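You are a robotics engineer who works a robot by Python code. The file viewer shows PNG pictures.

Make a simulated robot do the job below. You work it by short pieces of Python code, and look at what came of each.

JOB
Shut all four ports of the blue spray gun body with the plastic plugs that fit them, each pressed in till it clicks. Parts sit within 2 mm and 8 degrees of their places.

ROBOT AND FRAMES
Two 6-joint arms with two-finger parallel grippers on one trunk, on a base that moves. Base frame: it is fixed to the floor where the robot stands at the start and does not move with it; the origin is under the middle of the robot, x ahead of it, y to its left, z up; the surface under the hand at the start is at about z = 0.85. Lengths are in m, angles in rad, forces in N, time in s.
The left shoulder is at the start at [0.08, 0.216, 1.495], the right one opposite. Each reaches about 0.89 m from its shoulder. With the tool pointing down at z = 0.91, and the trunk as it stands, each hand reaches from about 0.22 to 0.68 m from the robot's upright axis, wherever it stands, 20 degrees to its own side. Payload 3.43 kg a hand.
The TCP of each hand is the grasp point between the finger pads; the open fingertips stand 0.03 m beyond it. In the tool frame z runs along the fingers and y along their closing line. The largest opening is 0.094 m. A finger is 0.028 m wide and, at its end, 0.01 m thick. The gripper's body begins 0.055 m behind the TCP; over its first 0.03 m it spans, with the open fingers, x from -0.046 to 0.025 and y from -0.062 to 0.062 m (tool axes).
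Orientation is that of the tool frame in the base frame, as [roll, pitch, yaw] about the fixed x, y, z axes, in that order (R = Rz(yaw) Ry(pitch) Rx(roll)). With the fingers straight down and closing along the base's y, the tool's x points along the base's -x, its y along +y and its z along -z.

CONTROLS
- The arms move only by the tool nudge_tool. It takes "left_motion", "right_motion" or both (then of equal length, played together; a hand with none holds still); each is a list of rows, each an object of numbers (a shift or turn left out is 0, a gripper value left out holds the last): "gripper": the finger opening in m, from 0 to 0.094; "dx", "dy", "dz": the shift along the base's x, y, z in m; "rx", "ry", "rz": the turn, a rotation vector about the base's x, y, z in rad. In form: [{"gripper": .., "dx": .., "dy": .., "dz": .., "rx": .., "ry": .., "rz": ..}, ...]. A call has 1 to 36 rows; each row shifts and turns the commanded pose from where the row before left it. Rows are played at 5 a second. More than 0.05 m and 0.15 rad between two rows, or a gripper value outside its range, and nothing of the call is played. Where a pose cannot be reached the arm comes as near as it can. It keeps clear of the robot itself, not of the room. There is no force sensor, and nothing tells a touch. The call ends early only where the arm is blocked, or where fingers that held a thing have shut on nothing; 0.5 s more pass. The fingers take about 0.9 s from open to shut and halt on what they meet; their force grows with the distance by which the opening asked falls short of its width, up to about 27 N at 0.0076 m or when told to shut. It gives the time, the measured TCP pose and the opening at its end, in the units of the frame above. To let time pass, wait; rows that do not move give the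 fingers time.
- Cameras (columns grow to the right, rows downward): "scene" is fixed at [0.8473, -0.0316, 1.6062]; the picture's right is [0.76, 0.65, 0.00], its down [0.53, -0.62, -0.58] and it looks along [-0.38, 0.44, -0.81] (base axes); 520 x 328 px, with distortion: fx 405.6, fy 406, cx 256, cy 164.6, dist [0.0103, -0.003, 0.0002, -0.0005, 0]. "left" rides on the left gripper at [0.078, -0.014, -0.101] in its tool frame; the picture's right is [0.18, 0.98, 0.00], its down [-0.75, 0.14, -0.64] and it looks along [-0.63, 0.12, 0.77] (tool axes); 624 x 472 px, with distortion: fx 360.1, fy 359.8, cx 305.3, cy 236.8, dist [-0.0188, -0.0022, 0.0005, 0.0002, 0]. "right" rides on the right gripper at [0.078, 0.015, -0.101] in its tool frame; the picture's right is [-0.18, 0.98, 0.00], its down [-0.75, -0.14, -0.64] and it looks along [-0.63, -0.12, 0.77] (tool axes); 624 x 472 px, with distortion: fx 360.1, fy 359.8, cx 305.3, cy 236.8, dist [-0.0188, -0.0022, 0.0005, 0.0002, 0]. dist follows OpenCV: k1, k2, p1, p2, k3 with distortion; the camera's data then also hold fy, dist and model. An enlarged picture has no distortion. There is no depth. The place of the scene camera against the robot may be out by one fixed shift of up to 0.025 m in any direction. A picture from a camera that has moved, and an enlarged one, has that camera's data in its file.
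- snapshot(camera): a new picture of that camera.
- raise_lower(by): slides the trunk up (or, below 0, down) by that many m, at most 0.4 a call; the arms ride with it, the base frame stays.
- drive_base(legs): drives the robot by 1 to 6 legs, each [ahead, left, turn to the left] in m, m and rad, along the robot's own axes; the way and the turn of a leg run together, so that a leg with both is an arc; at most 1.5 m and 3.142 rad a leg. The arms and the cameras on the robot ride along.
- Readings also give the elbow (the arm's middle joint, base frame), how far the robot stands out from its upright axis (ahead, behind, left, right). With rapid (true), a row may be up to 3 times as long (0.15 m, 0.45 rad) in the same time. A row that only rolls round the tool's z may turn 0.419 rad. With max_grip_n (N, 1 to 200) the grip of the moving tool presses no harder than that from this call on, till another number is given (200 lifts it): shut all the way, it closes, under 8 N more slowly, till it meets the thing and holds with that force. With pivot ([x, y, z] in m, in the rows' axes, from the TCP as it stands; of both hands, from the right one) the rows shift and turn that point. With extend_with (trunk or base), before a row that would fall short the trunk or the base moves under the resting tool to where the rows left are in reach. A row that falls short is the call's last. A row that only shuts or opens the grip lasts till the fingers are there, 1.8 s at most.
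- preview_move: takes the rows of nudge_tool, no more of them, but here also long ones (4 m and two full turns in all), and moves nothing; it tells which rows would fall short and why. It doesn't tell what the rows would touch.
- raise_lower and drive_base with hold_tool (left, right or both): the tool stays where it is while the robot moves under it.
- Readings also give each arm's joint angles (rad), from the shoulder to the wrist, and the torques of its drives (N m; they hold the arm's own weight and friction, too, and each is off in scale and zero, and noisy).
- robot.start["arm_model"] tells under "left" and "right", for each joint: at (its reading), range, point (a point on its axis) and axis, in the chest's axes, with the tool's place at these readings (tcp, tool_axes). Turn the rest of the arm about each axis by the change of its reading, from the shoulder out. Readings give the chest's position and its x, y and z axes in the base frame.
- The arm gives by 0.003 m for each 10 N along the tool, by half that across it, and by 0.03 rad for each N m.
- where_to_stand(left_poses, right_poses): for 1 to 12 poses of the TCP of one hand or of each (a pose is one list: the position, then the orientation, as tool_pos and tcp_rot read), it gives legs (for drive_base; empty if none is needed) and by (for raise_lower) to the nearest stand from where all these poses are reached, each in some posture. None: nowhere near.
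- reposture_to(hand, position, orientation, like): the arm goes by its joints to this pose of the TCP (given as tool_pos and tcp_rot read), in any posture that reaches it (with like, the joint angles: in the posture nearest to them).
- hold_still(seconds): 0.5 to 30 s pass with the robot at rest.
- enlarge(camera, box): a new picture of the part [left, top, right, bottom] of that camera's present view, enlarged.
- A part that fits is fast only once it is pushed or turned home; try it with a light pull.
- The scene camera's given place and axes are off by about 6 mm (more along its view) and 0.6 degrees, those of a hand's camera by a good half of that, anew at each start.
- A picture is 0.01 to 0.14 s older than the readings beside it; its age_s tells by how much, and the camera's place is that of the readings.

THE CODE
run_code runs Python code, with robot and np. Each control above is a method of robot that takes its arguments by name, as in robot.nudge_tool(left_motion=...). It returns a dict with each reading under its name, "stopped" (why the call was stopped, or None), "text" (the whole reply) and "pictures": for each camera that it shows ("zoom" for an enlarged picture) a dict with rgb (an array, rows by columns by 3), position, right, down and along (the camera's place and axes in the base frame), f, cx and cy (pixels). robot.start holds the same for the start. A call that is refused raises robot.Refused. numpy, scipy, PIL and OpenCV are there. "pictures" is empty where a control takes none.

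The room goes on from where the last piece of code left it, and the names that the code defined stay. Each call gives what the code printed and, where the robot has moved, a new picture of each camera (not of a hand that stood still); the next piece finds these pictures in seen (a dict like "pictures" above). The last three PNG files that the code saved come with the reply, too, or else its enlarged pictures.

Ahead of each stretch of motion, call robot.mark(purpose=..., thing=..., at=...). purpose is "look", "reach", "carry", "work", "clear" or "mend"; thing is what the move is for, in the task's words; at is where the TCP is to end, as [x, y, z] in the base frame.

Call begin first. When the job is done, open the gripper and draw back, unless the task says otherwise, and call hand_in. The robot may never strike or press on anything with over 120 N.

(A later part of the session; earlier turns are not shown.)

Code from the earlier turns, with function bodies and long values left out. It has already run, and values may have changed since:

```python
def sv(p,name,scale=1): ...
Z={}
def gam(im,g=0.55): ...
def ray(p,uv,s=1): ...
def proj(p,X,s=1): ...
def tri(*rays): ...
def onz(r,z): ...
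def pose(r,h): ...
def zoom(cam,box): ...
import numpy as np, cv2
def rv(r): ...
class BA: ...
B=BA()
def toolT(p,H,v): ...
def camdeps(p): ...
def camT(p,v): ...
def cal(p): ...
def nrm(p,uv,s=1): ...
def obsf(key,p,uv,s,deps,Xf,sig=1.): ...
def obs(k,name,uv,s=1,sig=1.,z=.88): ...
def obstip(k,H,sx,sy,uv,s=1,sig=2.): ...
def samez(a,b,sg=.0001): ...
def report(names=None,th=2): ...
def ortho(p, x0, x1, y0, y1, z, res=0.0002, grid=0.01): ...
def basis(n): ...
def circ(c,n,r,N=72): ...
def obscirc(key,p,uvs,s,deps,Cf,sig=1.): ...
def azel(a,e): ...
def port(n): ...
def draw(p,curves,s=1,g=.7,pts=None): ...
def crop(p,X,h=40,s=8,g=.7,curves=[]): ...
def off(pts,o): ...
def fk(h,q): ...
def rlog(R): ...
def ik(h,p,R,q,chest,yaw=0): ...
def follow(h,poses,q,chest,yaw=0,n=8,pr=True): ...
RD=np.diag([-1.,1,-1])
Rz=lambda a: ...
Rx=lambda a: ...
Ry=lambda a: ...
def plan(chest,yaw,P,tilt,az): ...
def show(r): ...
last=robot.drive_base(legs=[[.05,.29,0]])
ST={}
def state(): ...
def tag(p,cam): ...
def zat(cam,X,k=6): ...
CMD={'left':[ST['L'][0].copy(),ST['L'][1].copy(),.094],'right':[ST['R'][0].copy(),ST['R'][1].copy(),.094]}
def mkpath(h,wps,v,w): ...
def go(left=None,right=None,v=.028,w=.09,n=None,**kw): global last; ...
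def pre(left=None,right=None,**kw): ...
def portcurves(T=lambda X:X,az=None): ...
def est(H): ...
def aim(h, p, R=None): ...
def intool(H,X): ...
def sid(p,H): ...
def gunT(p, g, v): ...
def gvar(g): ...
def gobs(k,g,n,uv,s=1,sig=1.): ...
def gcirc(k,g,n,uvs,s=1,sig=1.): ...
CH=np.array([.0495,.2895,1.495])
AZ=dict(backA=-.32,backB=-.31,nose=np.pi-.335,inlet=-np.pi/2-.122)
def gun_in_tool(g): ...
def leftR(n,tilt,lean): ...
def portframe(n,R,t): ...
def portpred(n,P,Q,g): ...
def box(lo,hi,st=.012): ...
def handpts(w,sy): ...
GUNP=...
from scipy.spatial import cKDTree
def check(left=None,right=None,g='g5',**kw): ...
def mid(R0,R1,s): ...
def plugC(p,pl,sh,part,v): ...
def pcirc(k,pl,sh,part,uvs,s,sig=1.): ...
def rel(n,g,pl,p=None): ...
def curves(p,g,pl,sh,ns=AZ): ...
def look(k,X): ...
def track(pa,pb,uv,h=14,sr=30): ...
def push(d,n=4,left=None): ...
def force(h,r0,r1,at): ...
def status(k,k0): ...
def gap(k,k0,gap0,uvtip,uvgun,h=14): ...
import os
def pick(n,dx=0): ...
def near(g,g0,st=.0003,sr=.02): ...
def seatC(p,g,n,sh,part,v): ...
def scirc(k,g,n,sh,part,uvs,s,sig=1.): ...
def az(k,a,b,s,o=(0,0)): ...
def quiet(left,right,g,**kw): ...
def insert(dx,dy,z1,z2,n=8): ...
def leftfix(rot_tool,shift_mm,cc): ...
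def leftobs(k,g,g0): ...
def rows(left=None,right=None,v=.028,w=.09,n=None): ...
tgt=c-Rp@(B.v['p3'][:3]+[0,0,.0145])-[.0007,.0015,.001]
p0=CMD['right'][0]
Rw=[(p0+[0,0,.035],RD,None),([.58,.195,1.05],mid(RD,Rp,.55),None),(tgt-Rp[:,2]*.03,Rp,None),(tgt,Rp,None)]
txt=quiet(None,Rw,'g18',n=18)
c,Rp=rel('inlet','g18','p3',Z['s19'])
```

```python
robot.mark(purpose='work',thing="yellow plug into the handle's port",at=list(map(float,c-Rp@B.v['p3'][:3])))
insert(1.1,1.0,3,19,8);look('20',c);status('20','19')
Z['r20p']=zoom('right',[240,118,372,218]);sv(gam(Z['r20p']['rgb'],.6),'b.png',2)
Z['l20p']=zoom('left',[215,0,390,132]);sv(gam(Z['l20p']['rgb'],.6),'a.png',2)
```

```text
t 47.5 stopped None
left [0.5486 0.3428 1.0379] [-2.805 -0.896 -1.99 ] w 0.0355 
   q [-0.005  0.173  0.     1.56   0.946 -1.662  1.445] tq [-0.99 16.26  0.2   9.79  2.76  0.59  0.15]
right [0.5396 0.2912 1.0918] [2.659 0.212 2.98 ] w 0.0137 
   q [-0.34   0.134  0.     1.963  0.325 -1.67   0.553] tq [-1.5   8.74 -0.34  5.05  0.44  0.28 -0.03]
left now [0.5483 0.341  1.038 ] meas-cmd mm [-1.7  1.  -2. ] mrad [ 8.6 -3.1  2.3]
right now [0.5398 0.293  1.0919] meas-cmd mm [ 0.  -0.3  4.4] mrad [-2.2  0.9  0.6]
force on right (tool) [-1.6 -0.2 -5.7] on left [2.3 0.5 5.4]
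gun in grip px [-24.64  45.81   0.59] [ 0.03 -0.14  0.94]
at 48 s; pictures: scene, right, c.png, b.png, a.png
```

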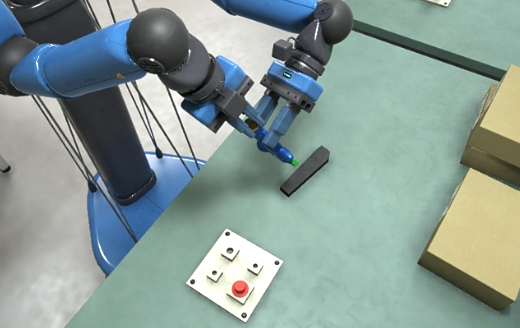

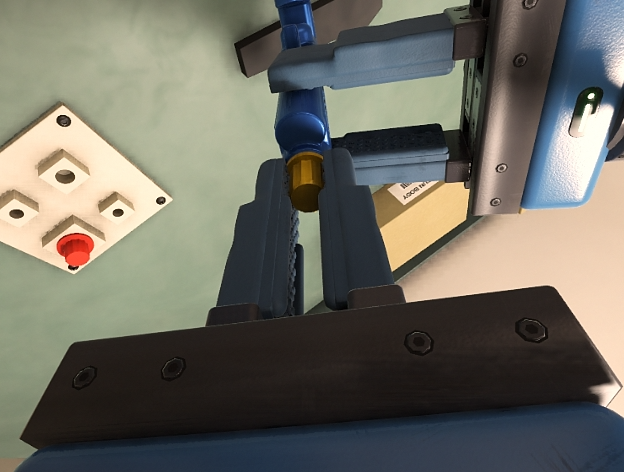

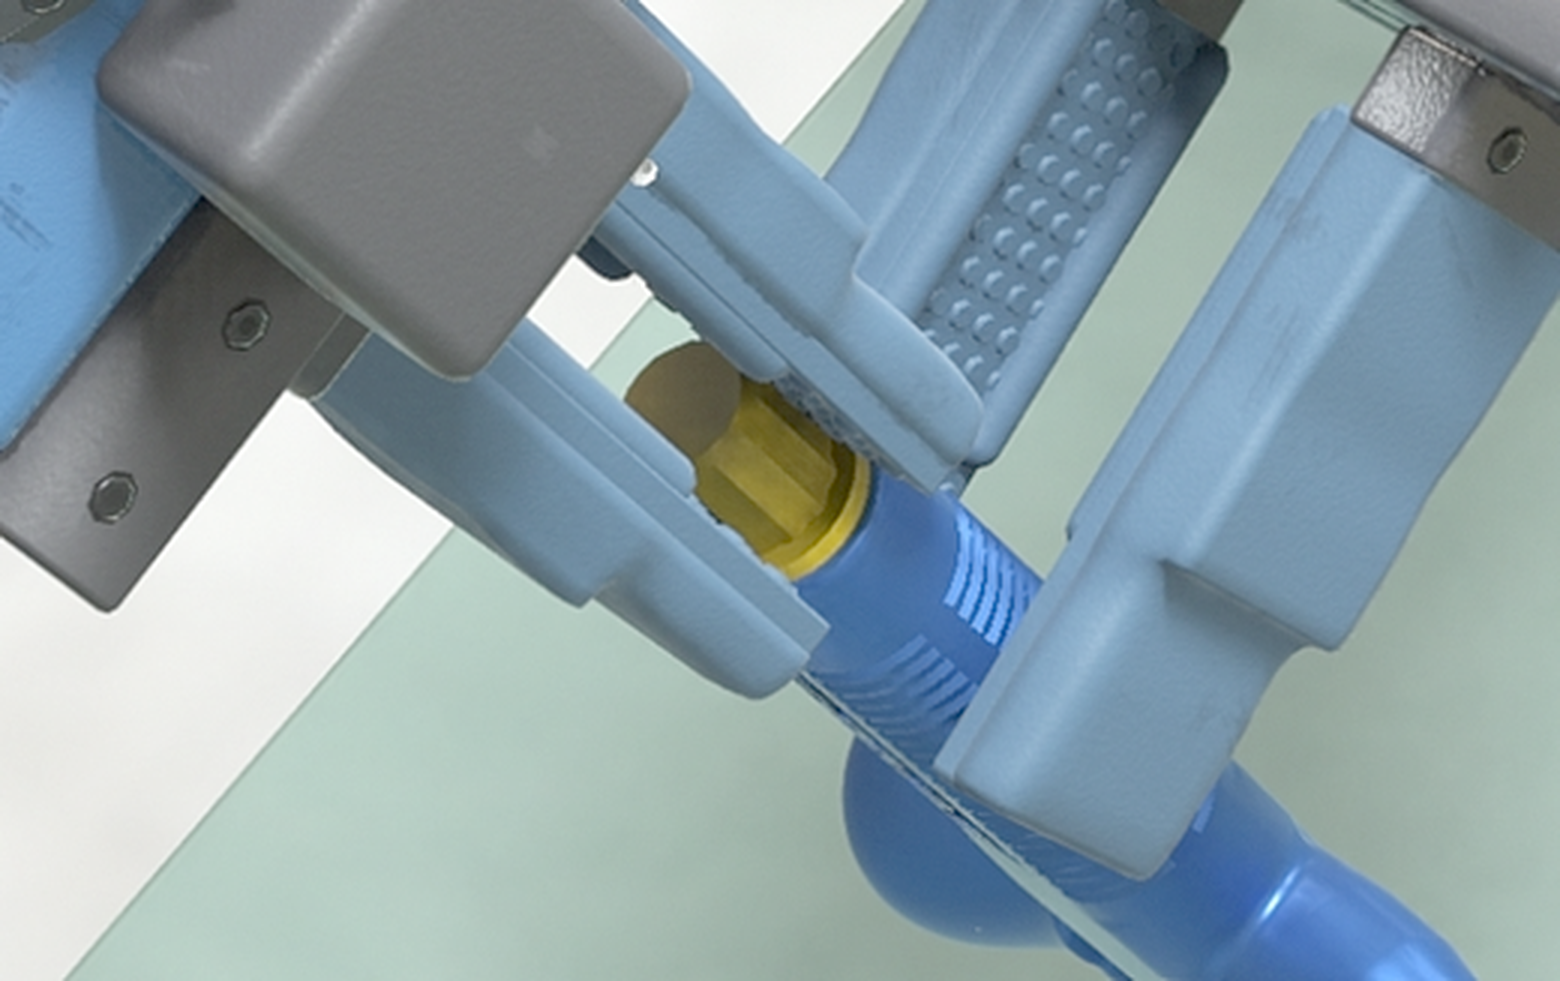

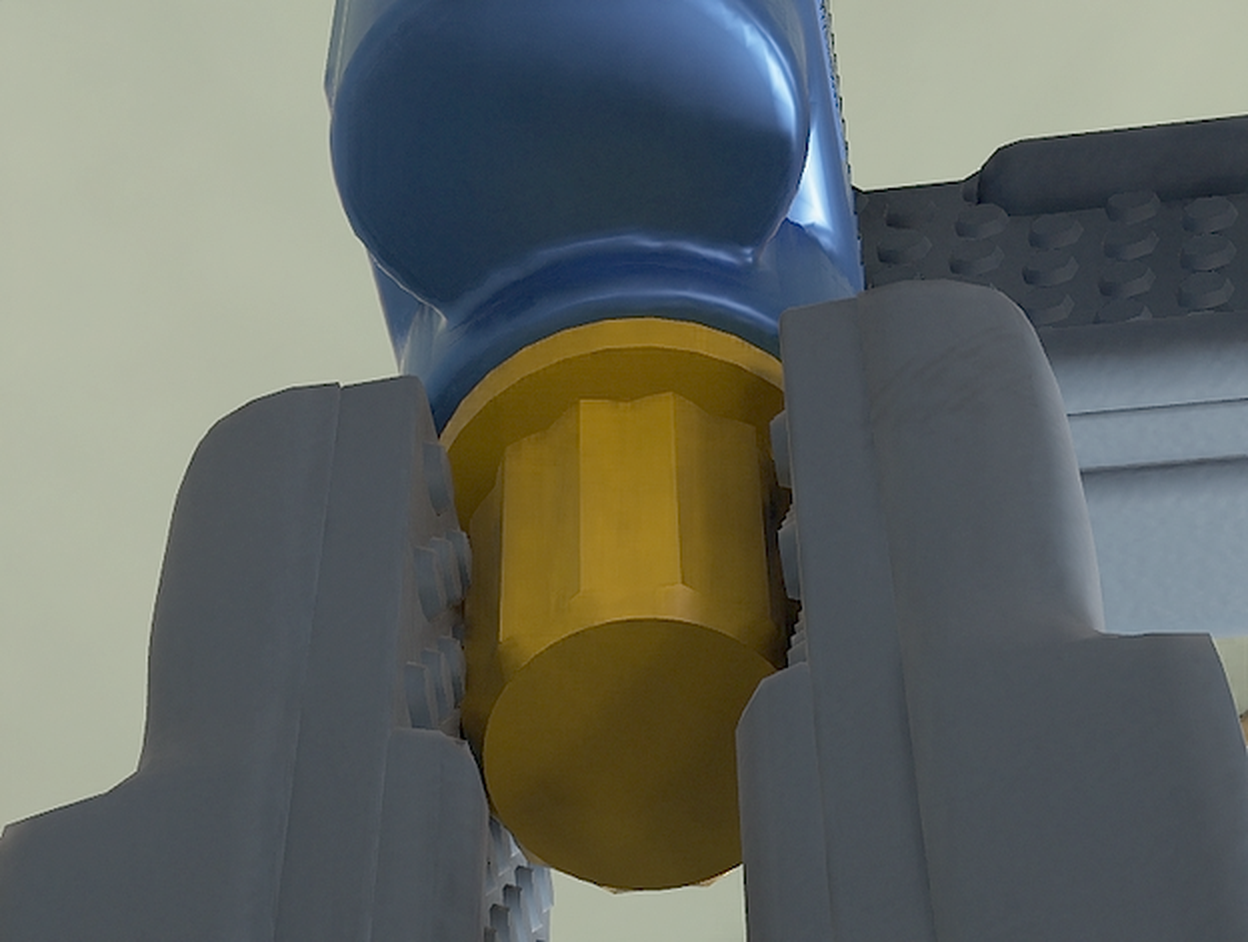

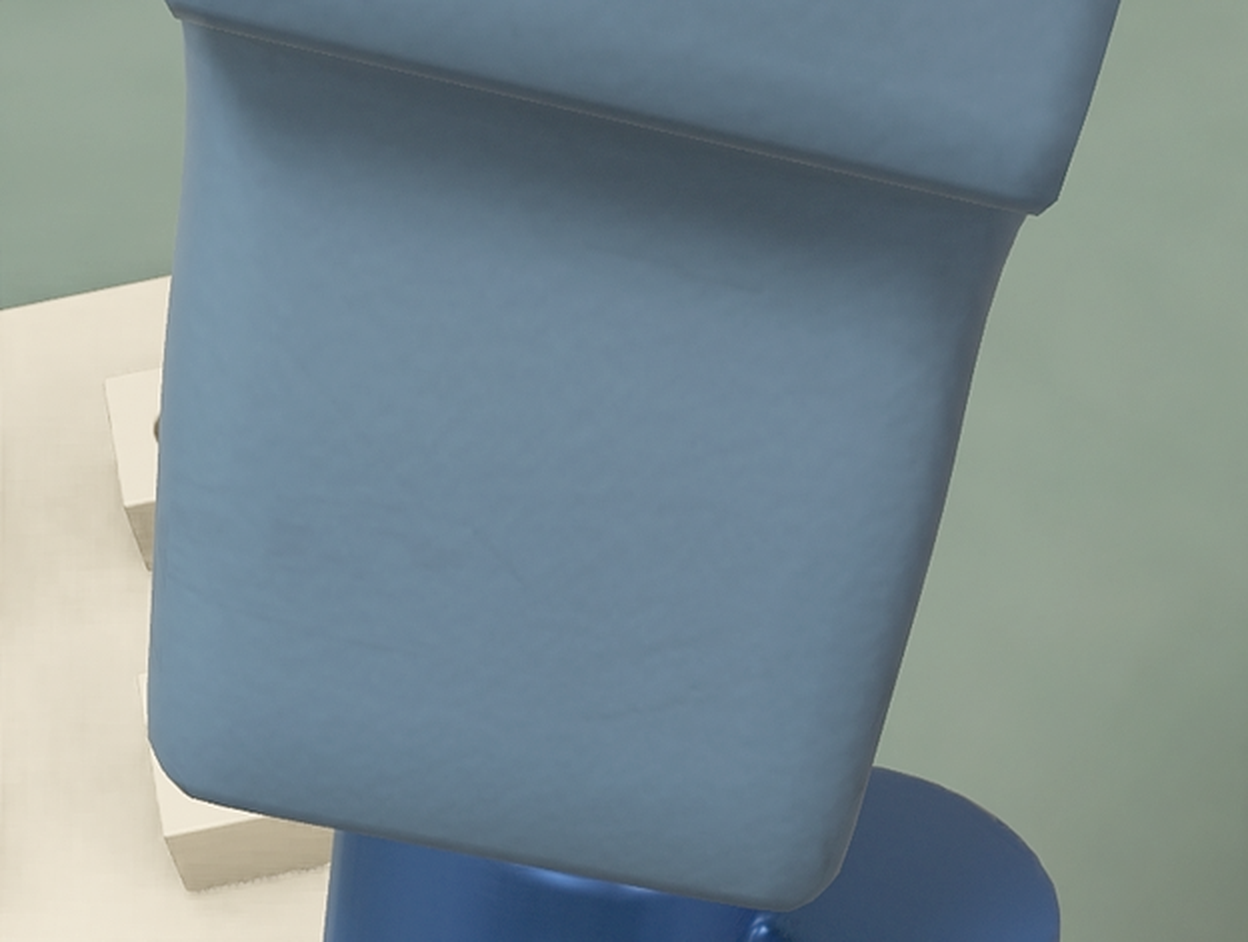

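```python
def tobs(k,n,uv,s,sig=1.5):
    p=Z[k]
    def Xf(v): t,Q=toolT(p,'R',v); return t+Q@v[n]
    obsf((k,n),p,uv,s,[n,sid(p,'R')],Xf,sig)
B.var('fa',[-.012,.015,.028],.002);B.var('fb_',[.012,.015,.028],.002)
tobs('l19p','fa',(178,412),2);tobs('l19p','fb_',(851,551),2);tobs('l20p','fa',(190,797),2);tobs('l20p','fb_',(793,911),2)
obstip('s20','R',-1,1,(931,494),3,1);obstip('s20','R',-1,-1,(829,628),3,1)
obstip('s19','L',1,-1,(932,767),3,1);obstip('s20','L',1,-1,np.array((932,767))+track(Z['s19'],Z['s20'],(318,250),16)[:2]*3,3,1)
B.solve(4);rel('inlet','g18','p3',Z['s20']);gap('20','19',14.58,(640/3,360/3),(970/3,640/3),12)
```

```text
port - plug seat, right tool mm [-0.33  0.04 -0.19] rot [-0.011  0.002 -0.   ]
plug px [26.52 21.12  0.93] gun px [0.06 1.01 0.98] px/mm [1.7282 1.5756] gap mm 0.32 lateral 0.84
at 48 s; pictures: none, as the robot has not moved
```

```python
push([-.2,0,-7.8],4);look('21',c);status('21','19');gap('21','20',0,(720/3,423/3),(970/3,643/3),12)
Z['l21p']=zoom('left',[215,0,390,132]);Z['r21p']=zoom('right',[240,118,372,218])
print('finger in left cam',track(Z['l20p'],Z['l21p'],(95,390),25),'plug in right cam',track(Z['r20p'],Z['r21p'],(315,200),25),'gun in right cam',track(Z['r20p'],Z['r21p'],(385,115),25));os.remove('c.png')
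sv(gam(Z['r21p']['rgb'],.6),'b.png',1)
```

```text
t 48.6 stopped None
left [0.5469 0.339  1.0401] [-2.795 -0.902 -2.004] w 0.0355 
   q [-0.007  0.173  0.     1.564  0.953 -1.663  1.445] tq [ 2.65 13.81  0.16  7.12  0.6   1.03  0.11]
right [0.5397 0.2902 1.0929] [2.658 0.211 2.978] w 0.0137 
   q [-0.337  0.134  0.     1.972  0.326 -1.681  0.555] tq [-0.67  9.71 -0.38  8.39  0.21 -0.09  0.01]
left now [0.5472 0.3399 1.04  ] meas-cmd mm [-2.8 -0.1  0. ] mrad [ 1.6 -6.  -2.9]
right now [0.5393 0.291  1.0942] meas-cmd mm [ 1.3  1.1 -0. ] mrad [-2.7 -1.8 -0.4]
force on right (tool) [-2.4  1.5  5. ] on left [ 2.5 -1.6 -4.8]
gun in grip px [-24.54  50.31   0.6 ] [ 0.09 -0.17  0.94]
plug px [-5.59 -5.07  0.94] gun px [-4.97 -3.22  0.96] px/mm [1.7282 1.5756] gap mm 0.69 lateral 0.27
finger in left cam [-0.17  0.32  0.92] plug in right cam [ 0.04 -0.18  0.98] gun in right cam [-0.48 -0.3   0.99]
at 49 s; pictures: scene, b.png
```

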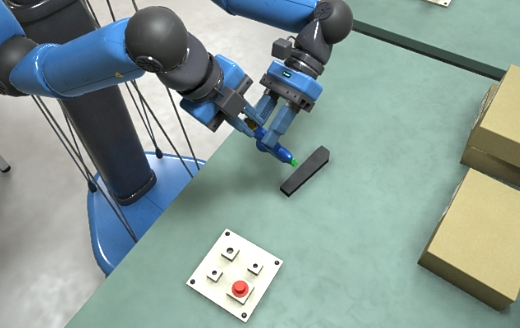

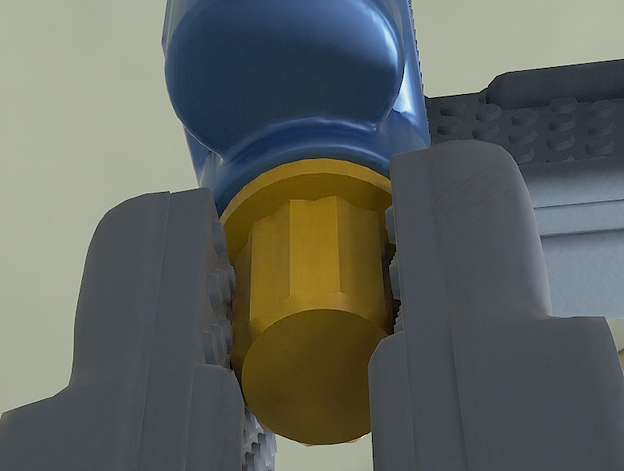

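```python
for P,tl,ln in [([.62,.34,1.0],.55,.5),([.62,.36,.99],.55,.52),([.6,.36,.99],.55,.52)]:
    Q=leftR('nose',tl,ln); cN,RN=portpred('nose',np.array(P),Q,'g18'); print(cN,'scene ray',(cal(ST['scene'])['position']-cN)@RN,RN[:,2])
    follow('left',[('nose',P,Q)],last['left_joint angles'],CH); tN=cN-RN@[.003,0,.033]
    print('  hh',cKDTree(handpts(.03,1)@RN.T+tN).query(handpts(.036,-1)@Q.T+P)[0].min(), ik('right',tN-RN[:,2]*.04,RN,last['right_joint angles'],CH))
PL=np.array([.62,.35,1.0]);QL=leftR('nose',.55,.5);DELAY=[3,2]
R0=CMD['right'][1];p0=CMD['right'][0];pk=pick('Rtop',-.003)+[0,.0008,0]
Rw=[(p0-R0[:,2]*.04,R0,None),([.585,.175,1.075],mid(R0,RD,.5),None),(pk+[0,0,.05],RD,None),(pk,RD,None)]
Lw=[(np.array([.578,.348,1.032]),mid(CMD['left'][1],QL,.45),None),(PL,QL,None)]
GUNP=np.vstack([GUNP,box([.62,.44,.869],[.646,.475,.882]),box([.59,.311,.867],[.607,.33,.884])])
check(Lw,Rw,'g18',n=21)
```

```text
[0.4964 0.2875 1.0163] scene ray [-0.6177 -0.0554 -0.3951] [ 0.4855  0.4792 -0.7312]
  left nose [0.62 0.34 1.  ] [ 0.02  0.41  0.    1.05  1.02 -1.53  2.76] err 0.0000 margin 0.24
  hh 0.09260912739829819 (array([-0.3292, -0.2674,  0.    ,  2.2235,  0.3155, -1.2722,  0.3327]), np.float64(1.6688155055446353e-09), np.float64(0.342132623938181))
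[0.4956 0.3088 1.0042] scene ray [-0.635  -0.0698 -0.4011] [ 0.5028  0.474  -0.7228]
  left nose [0.62 0.36 0.99] [ 0.06  0.42  0.    1.    1.02 -1.55  2.68] err 0.0000 margin 0.32
  hh 0.09260912739829816 (array([-0.4221, -0.269 ,  0.    ,  2.1783,  0.2469, -1.1858,  0.4106]), np.float64(7.895422347088234e-09), np.float64(0.3873054570349441))
[0.4756 0.3088 1.0042] scene ray [-0.6521 -0.0727 -0.391 ] [ 0.5028  0.474  -0.7228]
  left nose [0.6  0.36 0.99] [ 0.06  0.35  0.    1.11  1.02 -1.57  2.72] err 0.0000 margin 0.29
  hh 0.09260912739829816 (array([-0.4573, -0.322 ,  0.    ,  2.2194,  0.2231, -1.1665,  0.4426]), np.float64(2.1263397940461076e-08), np.float64(0.3462557122659291))
gun z, L z, R z, hand-hand, hand-gun, margins
[[0.893 1.005 1.057 0.03  0.006 0.34  0.316]
 [0.893 1.005 1.067 0.04  0.005 0.34  0.282]
 [0.893 1.005 1.081 0.051 0.014 0.34  0.234]
 [0.893 1.006 1.088 0.062 0.024 0.34  0.2  ]
 [0.895 1.006 1.085 0.071 0.026 0.339 0.155]
 [0.897 1.008 1.078 0.075 0.027 0.337 0.121]
 [0.897 1.009 1.066 0.079 0.042 0.336 0.104]
 [0.897 1.009 1.052 0.093 0.069 0.336 0.104]
 [0.898 1.005 1.036 0.108 0.092 0.338 0.118]
 [0.9   1.    1.019 0.123 0.103 0.342 0.154]
 [0.904 0.996 0.999 0.135 0.108 0.347 0.21 ]
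 [0.908 0.991 0.978 0.137 0.115 0.355 0.281]
 [0.911 0.986 0.956 0.139 0.123 0.366 0.357]
 [0.915 0.981 0.936 0.139 0.126 0.379 0.429]
 [0.916 0.975 0.917 0.135 0.125 0.394 0.494]
 [0.917 0.97  0.9   0.132 0.127 0.409 0.559]
 [0.919 0.966 0.887 0.129 0.129 0.401 0.616]
 [0.92  0.962 0.878 0.128 0.13  0.34  0.655]
 [0.921 0.959 0.875 0.127 0.128 0.294 0.67 ]
 [0.922 0.957 0.875 0.127 0.124 0.265 0.67 ]
 [0.922 0.956 0.875 0.127 0.123 0.255 0.67 ]]
{'left': array([ 0.04,  0.41,  0.  ,  1.05,  1.02, -1.55,  2.75]), 'right': array([-0.1 ,  0.61,  0.  ,  0.73, -0.  , -1.34,  0.1 ])}
every row is in reach
at 49 s; pictures: scene
```

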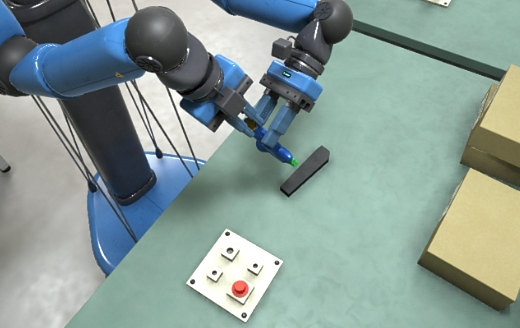

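```python
PL=np.array([.62,.36,.995]);QL=leftR('nose',.55,.43)
Lw=[(np.array([.578,.35,1.031]),mid(CMD['left'][1],QL,.45),None),(PL,QL,None)]
txt=quiet(Lw,Rw,'g18',n=21);print(txt[-330:]);assert 'every row is in reach' in txt
robot.mark(purpose='clear',thing='yellow plug',at=list(map(float,Rw[0][0])))
go(right=[(None,None,.036)],n=1)
robot.mark(purpose='reach',thing='red plug',at=list(map(float,pk)))
go(Lw,Rw,n=21);DELAY=[0,0]
c=portpred('nose',PL,QL,'g18')[0]; cA=portpred('inlet',PL,QL,'g18')[0]
Z['r22']=zoom('right',[218,107,396,242]);Z['s22']=zat('scene',(c+cA)/2,4.2);Z['l22']=zoom('left',[170,0,460,300])
sv(gam(Z['r22']['rgb'],.7),'a.png',1.5);sv(gam(Z['s22']['rgb'],.6),'b.png',3);sv(gam(Z['l22']['rgb'],.55),'c.png',2)
```

```text
0.958 0.878 0.137 0.137 0.299 0.655]
 [0.922 0.955 0.875 0.137 0.132 0.252 0.67 ]
 [0.923 0.953 0.875 0.137 0.129 0.223 0.67 ]
 [0.923 0.952 0.875 0.137 0.128 0.213 0.67 ]]
{'left': array([ 0.06,  0.42,  0.  ,  1.02,  1.02, -1.56,  2.79]), 'right': array([-0.1 ,  0.61,  0.  ,  0.73, -0.  , -1.34,  0.1 ])}
every row is in reach

t 49.6 stopped None
left [0.5485 0.3417 1.0391] [-2.805 -0.9   -1.989] w 0.0355 
   q [-0.003  0.173  0.     1.56   0.951 -1.662  1.449] tq [-0.06 13.2   0.07  8.26  1.52  0.29 -0.03]
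right [0.5376 0.2896 1.0955] [2.658 0.211 2.978] w 0.0353 
   q [-0.335  0.133  0.     1.979  0.328 -1.686  0.555] tq [-0.59 10.81 -0.46  7.42  0.23  0.48  0.  ]
left now [0.5488 0.3406 1.0388] meas-cmd mm [-1.2  0.6 -1.2] mrad [ 3.7 -0.1  2.2]
right now [0.5387 0.2903 1.096 ] meas-cmd mm [0.8 0.4 1.7] mrad [-1.1  0.1 -1.5]
t 54.2 stopped None
left [0.6186 0.361  0.9939] [ 2.136 -0.186 -0.121] w 0.0355 
   q [ 0.052  0.417  0.     1.028  1.014 -1.553  2.786] tq [-0.1  17.65  0.01  7.48  1.63 -0.29  0.15]
right [0.6659 0.1296 0.9059] [-3.137  0.    -3.141] w 0.0353 
   q [-0.098  0.606  0.     0.738 -0.005 -1.344  0.099] tq [-0.7  16.3  -0.27  7.42 -0.01 -0.18  0.  ]
left now [0.619  0.3602 0.9947] meas-cmd mm [-1.   0.2 -0.3] mrad [ 5.2 -4.9 -3. ]
right now [0.6659 0.1295 0.9036] meas-cmd mm [ 1.   0.5 -1.3] mrad [-4.7  3.3 -0.6]
at 54 s; pictures: scene, right, left, a.png, b.png, c.png
```

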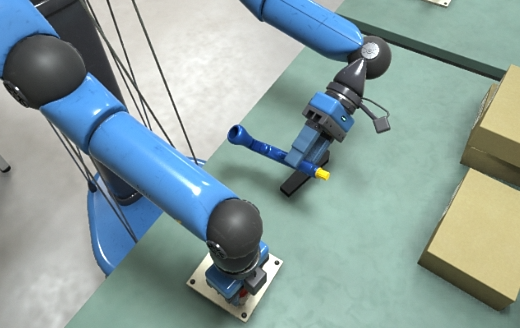

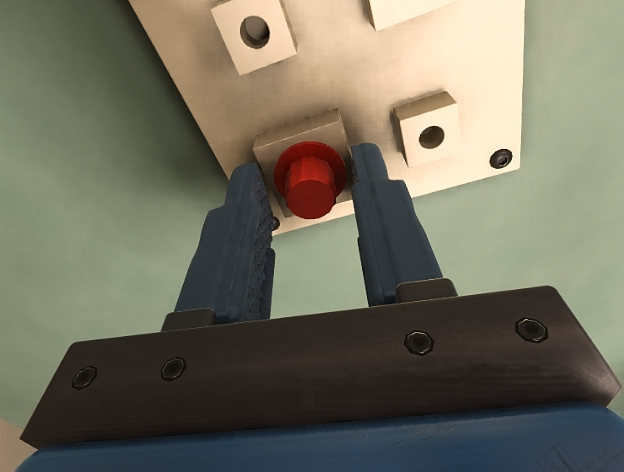

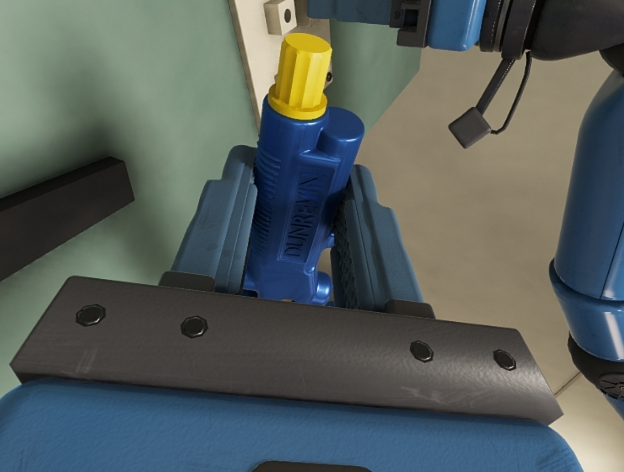

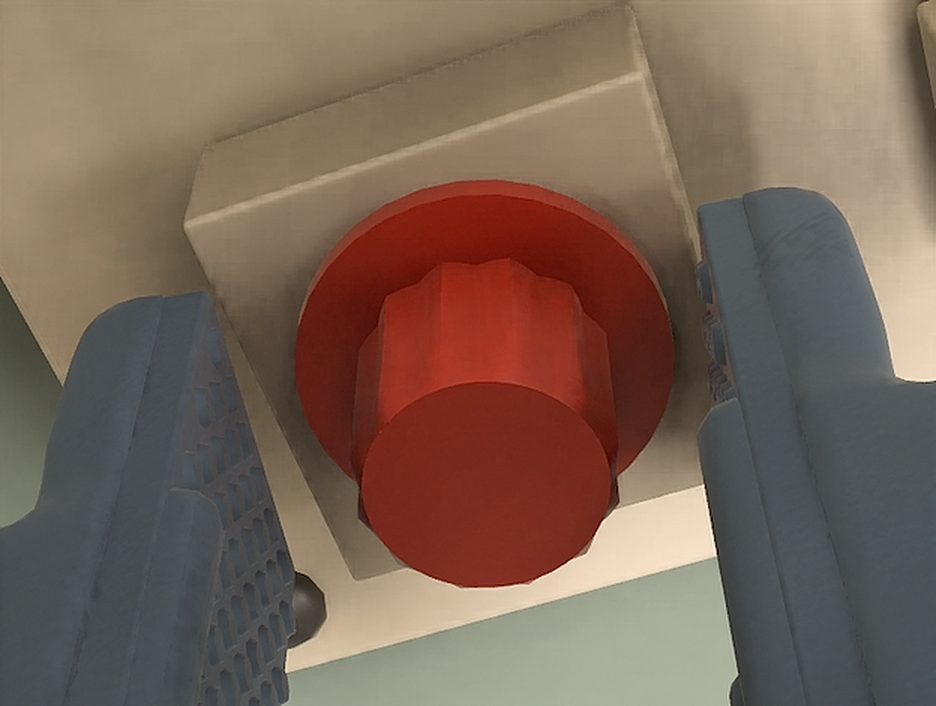

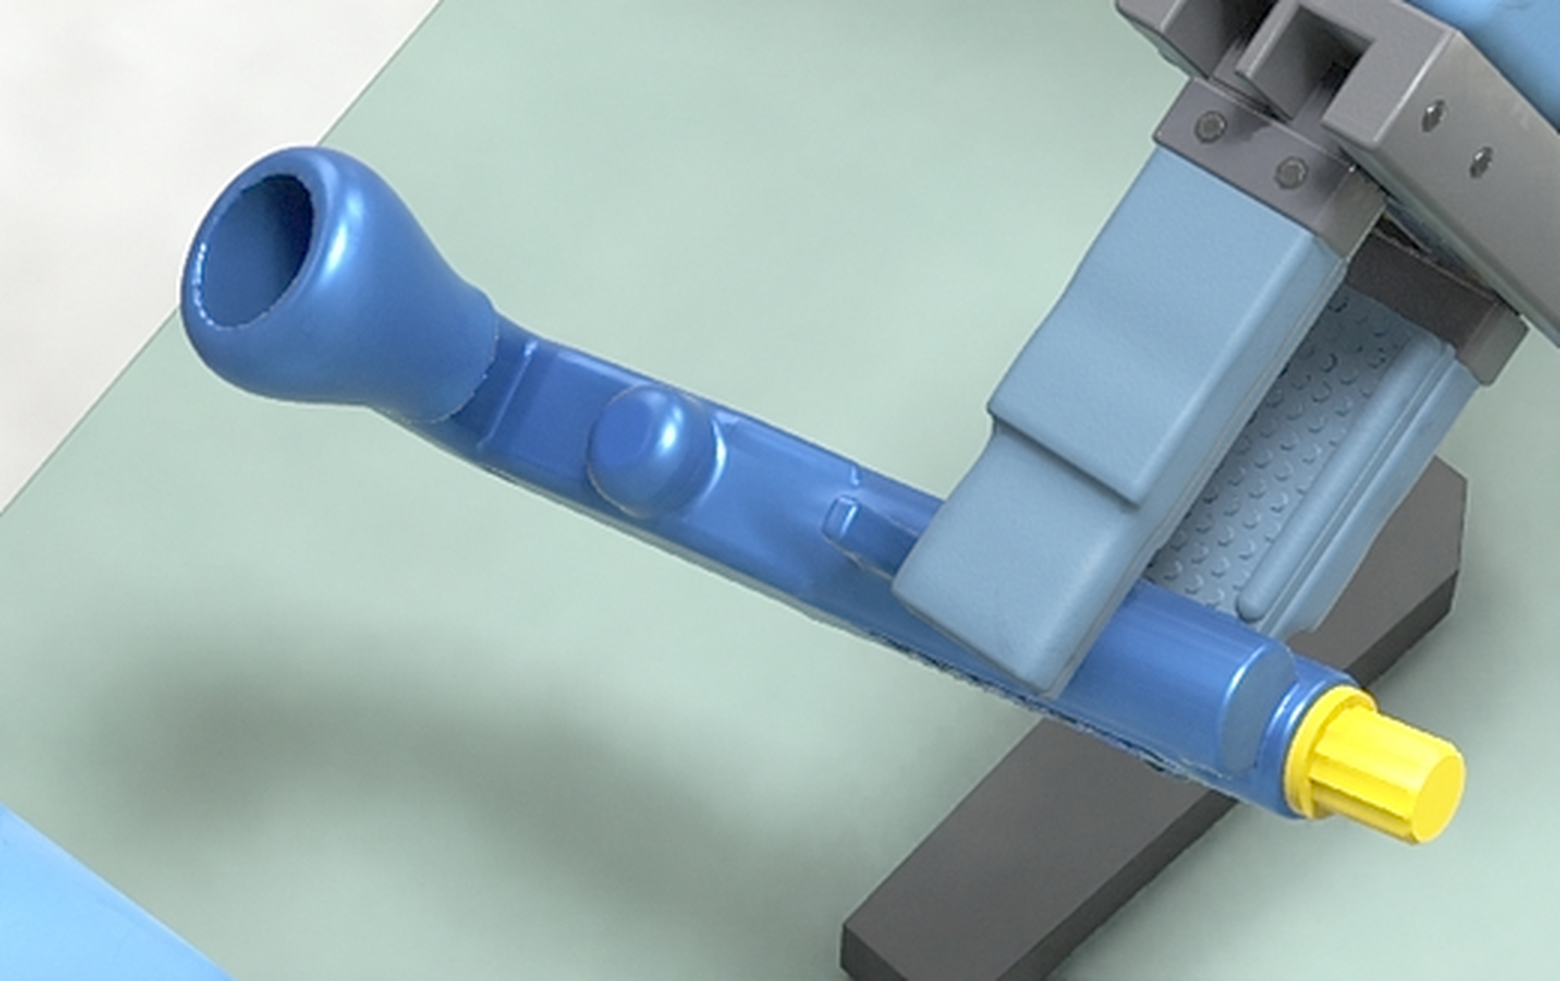

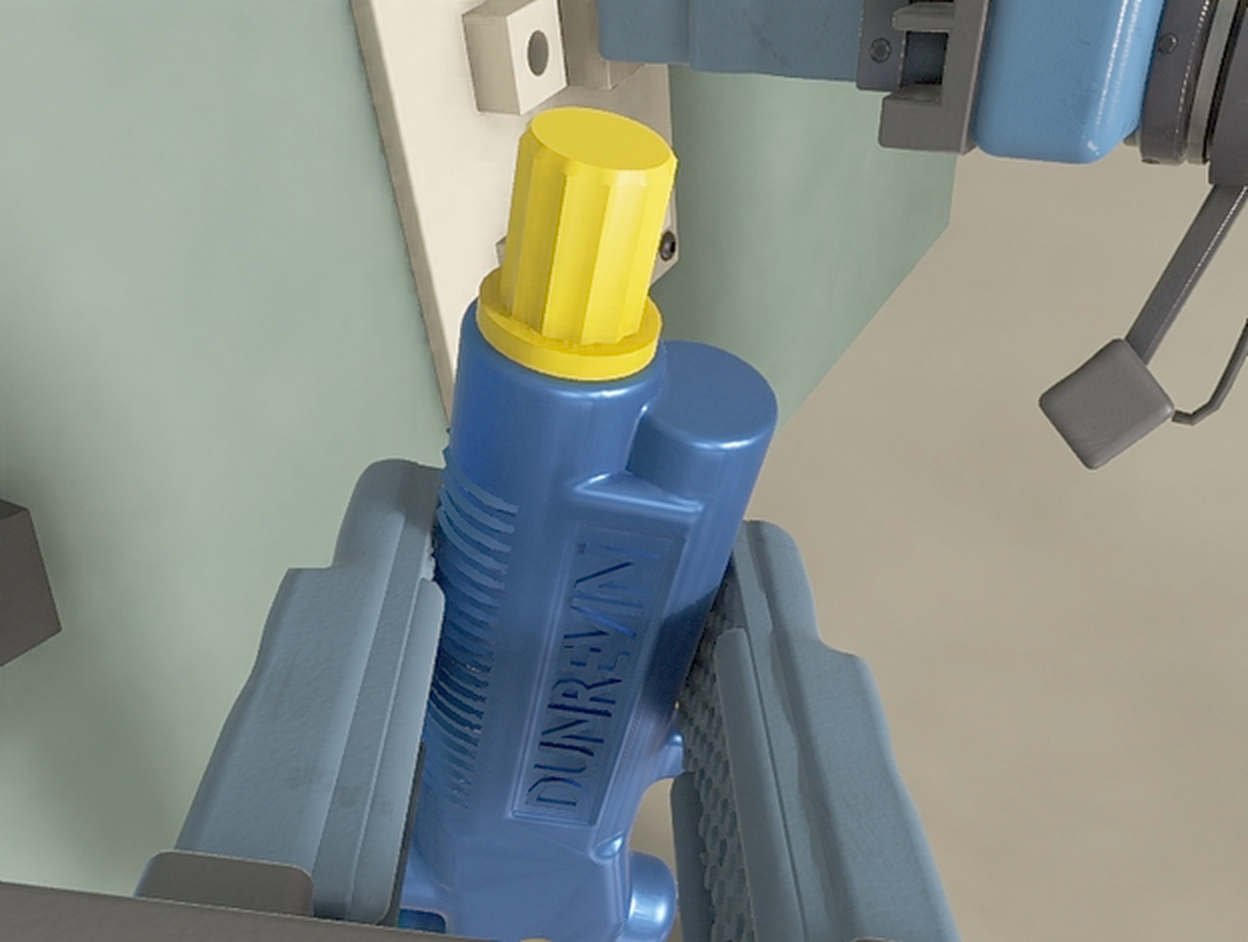

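```python
near('g22','g18',.0002,.015)
gobs('l22','g22','Dc',(573,810),2,1.5);gobs('l22','g22','Nc',(657,555),2,1.5)
gcirc('s22','g22','nose',[(199,290),(207,248),(228,208),(256,180),(285,173),(308,186),(315,215),(307,256),(286,293),(257,319),(228,328),(206,315)],3,.7)
scirc('s22','g22','inlet','yellow','top',[(1413,815),(1420,785),(1435,762),(1452,754),(1464,773),(1459,803),(1443,829),(1424,838)],3,.8)
scirc('l22','g22','inlet','yellow','top',[(531,127),(543,112),(575,107),(620,115),(655,133),(671,154),(658,167),(620,170),(575,161),(543,145)],2,1)
scirc('l22','g22','inlet','yellow','fb',[(476,320),(492,346),(530,368),(580,380),(620,377),(650,362)],2,1)
obs('r22','Rtop',(487,484),1.5,1);obs('r22','rb1',(184,225),1.5,1.5)
Z['r22f']=ST['right'];obs('r22f','sc2',(503,160),1,.8)
B.solve(5);report(['g22','seat_inlet','nose'],2.5);print(intool('R',B.v['Rtop']))
c,Rp=portframe('nose',*gunT(Z['s22'],'g22',B.v));print(c,Rp)
```

```text
g22 [-0.0003 -0.0013  0.0006  0.0138  0.1536  0.016 ] sd mm [ 0.3  0.3  0.5 10.7  6.5  4.8]
seat_inlet [ 0.0001 -1.6737  0.0137] sd mm [ 0.2 11.7 13.6]
nose [0.5365 0.4886 0.875  2.7694 0.0006 0.0122] sd mm [ 0.5  0.4  0.5 11.8  7.4  0.1]
 big ('r6p', 'p1', 'top') 3.5
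[0.0026 0.0007 0.0137]
[0.4989 0.3037 1.0146] [[-0.8877 -0.1533  0.4342]
 [ 0.1031  0.8528  0.512 ]
 [-0.4487  0.4992 -0.7412]]
at 54 s; pictures: none, as the robot has not moved
```

```python
AZ['nose']=np.pi-.355;c,Rp=portframe('nose',*gunT(Z['s22'],'g22',B.v))
go(right=[(CMD['right'][0]+[0,.0006,0],None,0.)],n=1); assert .016<last['right_gripper_width']<.023
B.var('p4',[.0022,0,.0327,0,0],[.001,.0003,.001,.03,.01]);B.var('red',[.0151,.0026,.0192,.0093,.0117,.0085],[.001,.0003,.0003,.001,.0005,.003])
tgt=c-Rp@(B.v['p4'][:3]+[0,0,.018])-[.001,.001,.001]; p0=CMD['right'][0]
Rw=[(p0+[0,0,.035],RD,None),([.56,.175,1.02],mid(RD,Rp,.55),None),(tgt-Rp[:,2]*.03,Rp,None),(tgt,Rp,None)]
txt=quiet(None,Rw,'g22',n=20);print(txt);assert 'every row is in reach' in txt
robot.mark(purpose='carry',thing="red plug to the nose port",at=list(map(float,tgt)))
go(right=Rw,n=20);look('23',c);ref=last
Z['r23p']=zoom('right',[218,92,396,227]);sv(gam(Z['r23p']['rgb'],.6),'b.png',2)
```

```text
t 55.0 stopped None
left [0.6185 0.3608 0.9939] [ 2.136 -0.186 -0.121] w 0.0355 
   q [ 0.052  0.417  0.     1.028  1.014 -1.553  2.786] tq [ 0.12 17.42  0.1   7.68  1.67 -0.27  0.19]
right [0.6664 0.1285 0.9047] [-3.137 -0.002 -3.141] w 0.0183 
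   q [-0.099  0.607  0.     0.733 -0.005 -1.342  0.101] tq [-0.64 16.25 -0.39  7.13  0.02 -0.18 -0.03]
left now [0.6189 0.3601 0.9946] meas-cmd mm [-1.1  0.1 -0.4] mrad [ 5.7 -5.1 -3.6]
right now [0.6664 0.1298 0.9046] meas-cmd mm [ 1.5  0.2 -0.3] mrad [-4.3  4.5 -2.8]
gun z, L z, R z, hand-hand, hand-gun, margins
[[0.922 0.952 0.878 0.136 0.127 0.213 0.658]
 [0.922 0.952 0.885 0.136 0.127 0.213 0.622]
 [0.922 0.952 0.897 0.136 0.127 0.213 0.572]
 [0.922 0.952 0.911 0.137 0.128 0.213 0.52 ]
 [0.922 0.952 0.922 0.137 0.13  0.213 0.482]
 [0.922 0.952 0.934 0.137 0.13  0.213 0.442]
 [0.922 0.952 0.946 0.136 0.125 0.213 0.408]
 [0.922 0.952 0.958 0.137 0.11  0.213 0.389]
 [0.922 0.952 0.969 0.125 0.099 0.213 0.388]
 [0.922 0.952 0.98  0.114 0.083 0.213 0.406]
 [0.922 0.952 0.992 0.107 0.062 0.213 0.426]
 [0.922 0.952 1.004 0.108 0.045 0.213 0.455]
 [0.922 0.952 1.015 0.115 0.037 0.213 0.454]
 [0.922 0.952 1.024 0.125 0.039 0.213 0.393]
 [0.922 0.952 1.029 0.132 0.04  0.213 0.36 ]
 [0.922 0.952 1.032 0.132 0.039 0.213 0.351]
 [0.922 0.952 1.029 0.125 0.032 0.213 0.369]
 [0.922 0.952 1.019 0.117 0.02  0.213 0.411]
 [0.922 0.952 1.012 0.11  0.012 0.213 0.443]
 [0.922 0.952 1.01  0.107 0.01  0.213 0.454]]
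{'left': array([ 0.06,  0.42,  0.  ,  1.02,  1.02, -1.56,  2.79]), 'right': array([-0.37, -0.21,  0.  ,  2.11,  0.34, -1.24,  0.34])}
every row is in reach

t 59.5 stopped None
left [0.6191 0.361  0.9937] [ 2.132 -0.186 -0.111] w 0.0355 
   q [ 0.054  0.412  0.     1.033  1.018 -1.548  2.791] tq [ 0.12 17.85  0.16  7.52  1.67 -0.22  0.19]
right [0.479  0.2753 1.0523] [2.548 0.477 3.017] w 0.0183 
   q [-0.351 -0.206  0.     2.115  0.349 -1.246  0.328] tq [-0.99  5.42 -0.41  8.24  0.23  0.91  0.02]
left now [0.6187 0.3605 0.9936] meas-cmd mm [-1.3  0.5 -1.4] mrad [ 2.1 -6.1  5.7]
right now [0.4786 0.2768 1.0523] meas-cmd mm [1.5 0.2 0.4] mrad [-3.1  2.2  2.1]
at 59 s; pictures: scene, right, c.png, b.png
```

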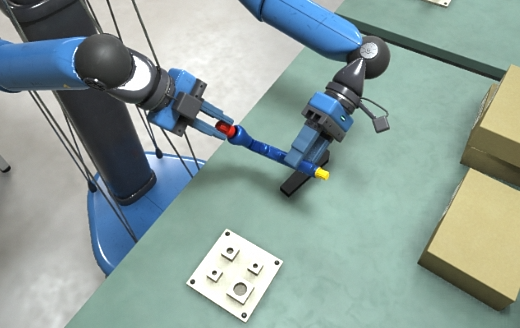

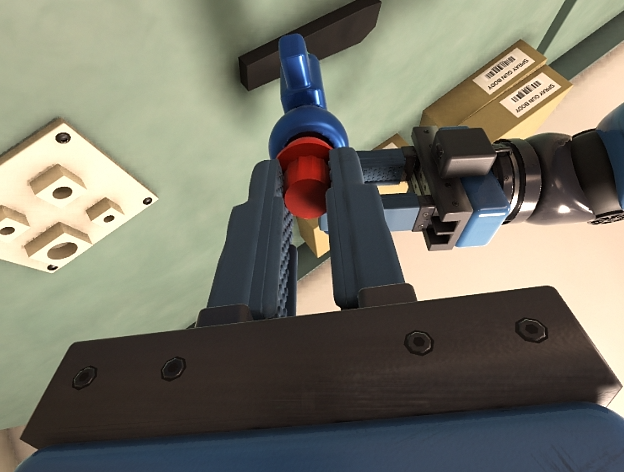

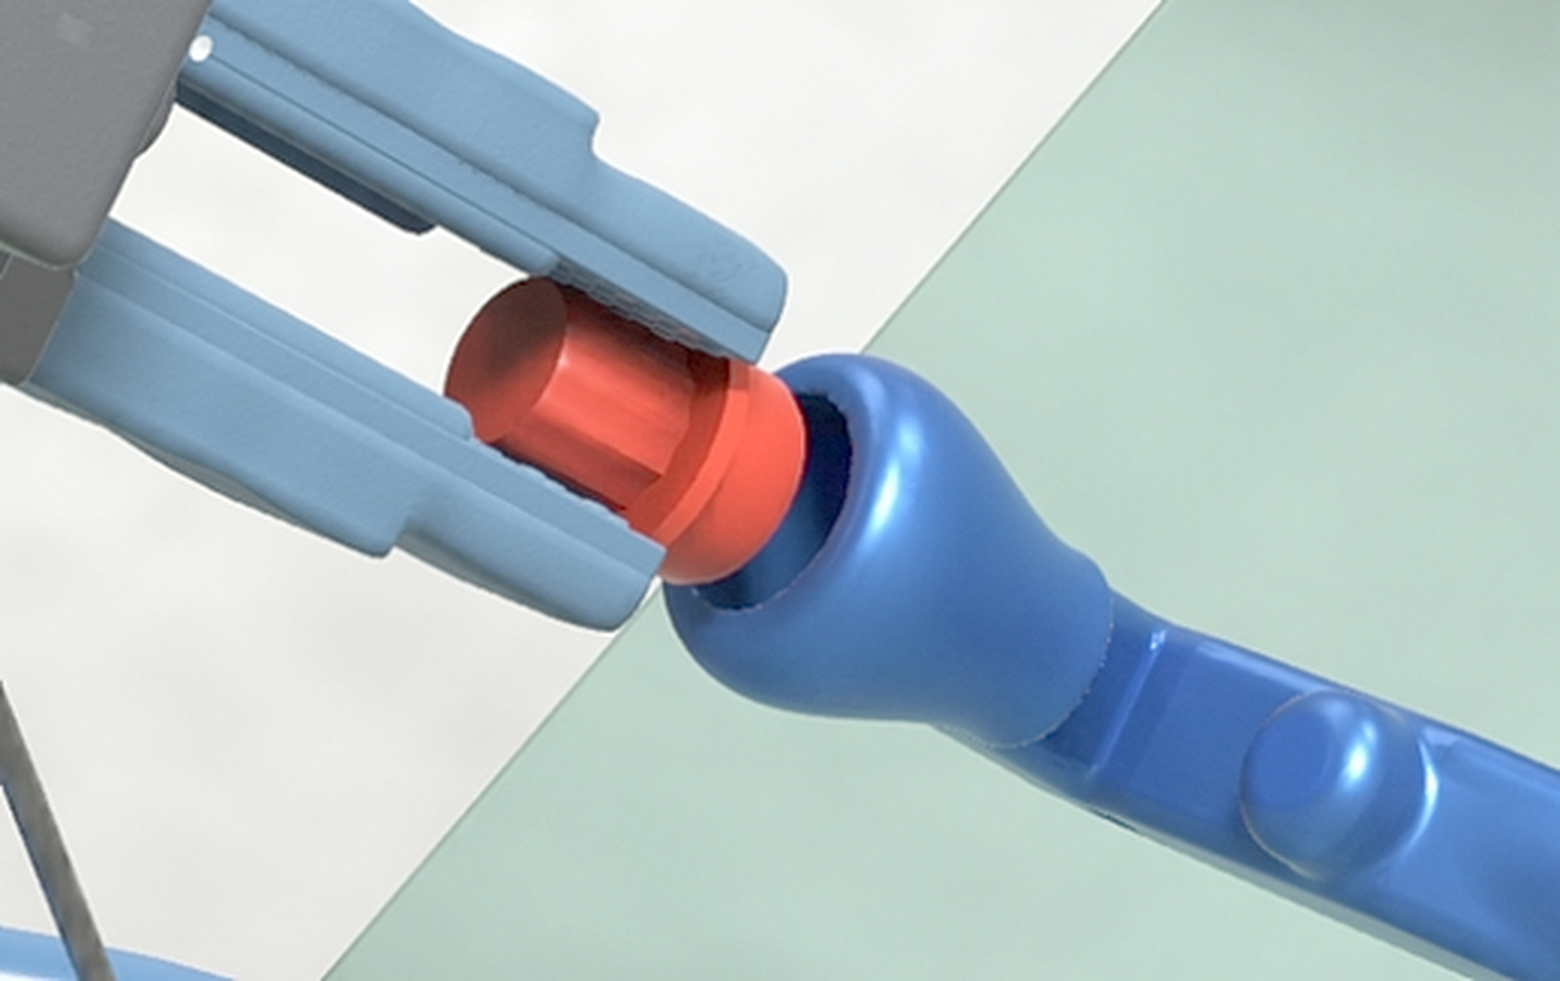

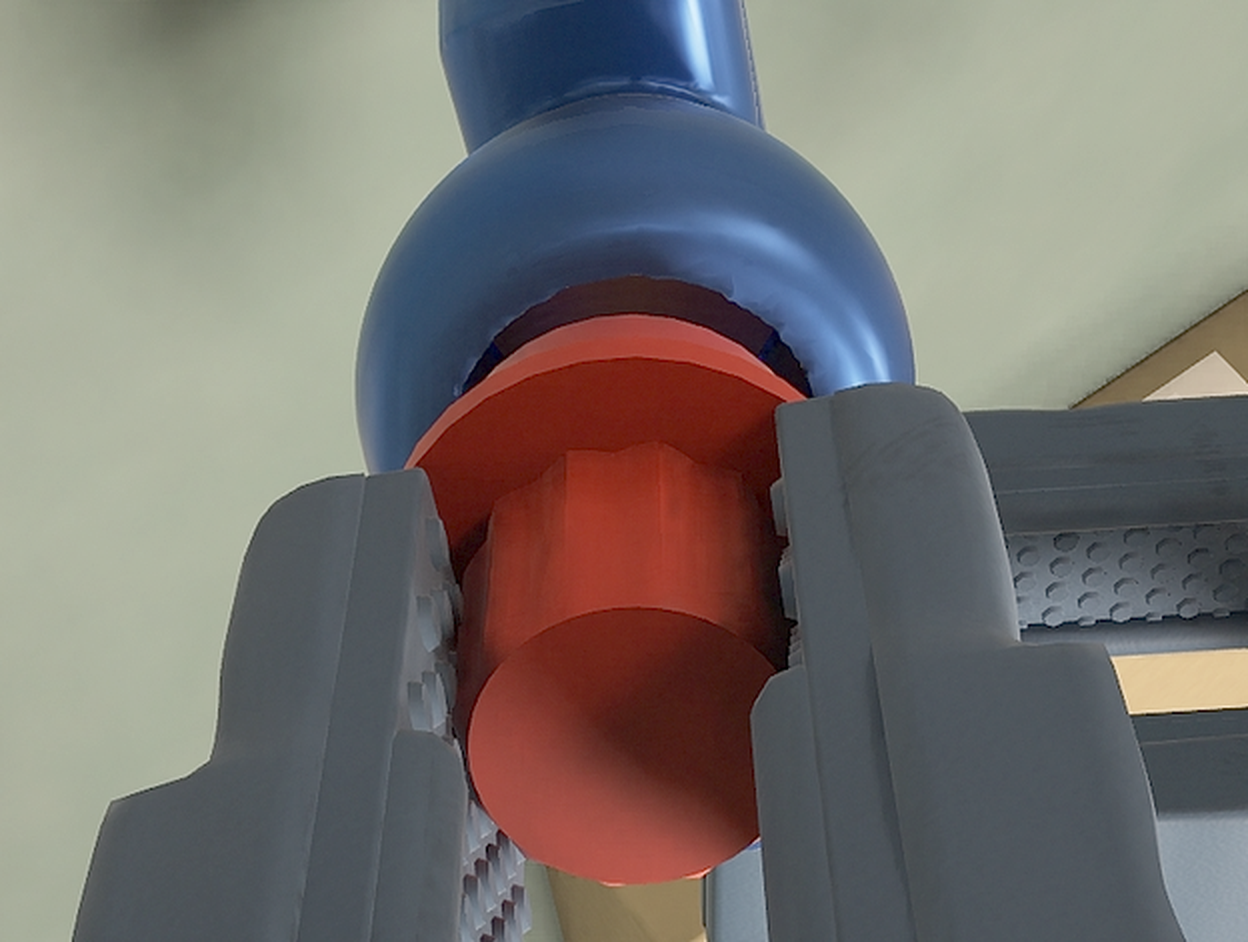

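```python
gcirc('r23p','g22','nose',[(460,394),(494,340),(545,302),(590,282),(640,275),(690,282),(735,301),(775,330),(808,378)],2,1.2)
pcirc('r23p','p4','red','end',[(505,359),(545,332),(590,318),(635,314),(680,319),(720,333),(757,355)],2)
pcirc('r23p','p4','red','fb',[(406,465),(432,420),(470,386),(790,385)],2)
pcirc('r23p','p4','red','ft',[(418,465),(458,417),(510,382),(570,362),(635,357),(700,366),(750,384),(780,402)],2)
pcirc('r23p','p4','red','top',[(468,745),(482,692),(520,647),(575,617),(635,607),(695,615),(745,640),(775,668),(485,808),(540,862),(630,884),(700,872),(750,843)],2)
gcirc('s23','g22','nose',[(700,592),(718,608),(745,609),(780,592),(815,555),(840,505),(851,452),(845,413),(822,394),(798,395)],3,.7)
pcirc('s23','p4','red','end',[(680,585),(712,581),(750,556),(784,513),(804,460),(803,412),(785,381)],3,.7)
pcirc('s23','p4','red','ft',[(652,535),(682,499),(708,455),(724,405),(729,365)],3,.8)
pcirc('s23','p4','red','fb',[(668,542),(700,508),(728,462),(744,410),(748,370)],3,.8)
pcirc('s23','p4','red','top',[(445,385),(460,342),(490,302),(525,280),(560,291),(565,330),(549,380),(520,421),(492,441)],3,1)
obstip('s23','R',-1,1,(758,364),3,1);obstip('s23','R',-1,-1,(668,547),3,1)
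B.solve(6);report(['p4','red','nose'],2.5);c,Rp=rel('nose','g22','p4',Z['s23']);print(track(Z['l22'],Z['l23'],(283,163),30))
sv(draw(Z['s23'],curves(Z['s23'],'g22','p4','red'),2),'a.png')
```

```text
p4 [ 0.0027 -0.0001  0.0323 -0.013   0.0012] sd mm [0.1 0.1 0.3 4.7 3.3]
red [0.0151 0.0026 0.019  0.009  0.0117 0.011 ] sd mm [0.1 0.1 0.2 0.  0.1 0.2]
nose [0.5364 0.4886 0.875  2.766  0.004  0.0122] sd mm [ 0.5  0.4  0.5 10.8  6.8  0.1]
 big ('r6p', 'p1', 'top') 3.5
port - plug seat, right tool mm [-0.87  0.36 16.5 ] rot [-0.     0.002 -0.009]
[ 0. -0.  1.]
at 59 s; pictures: a.png
```

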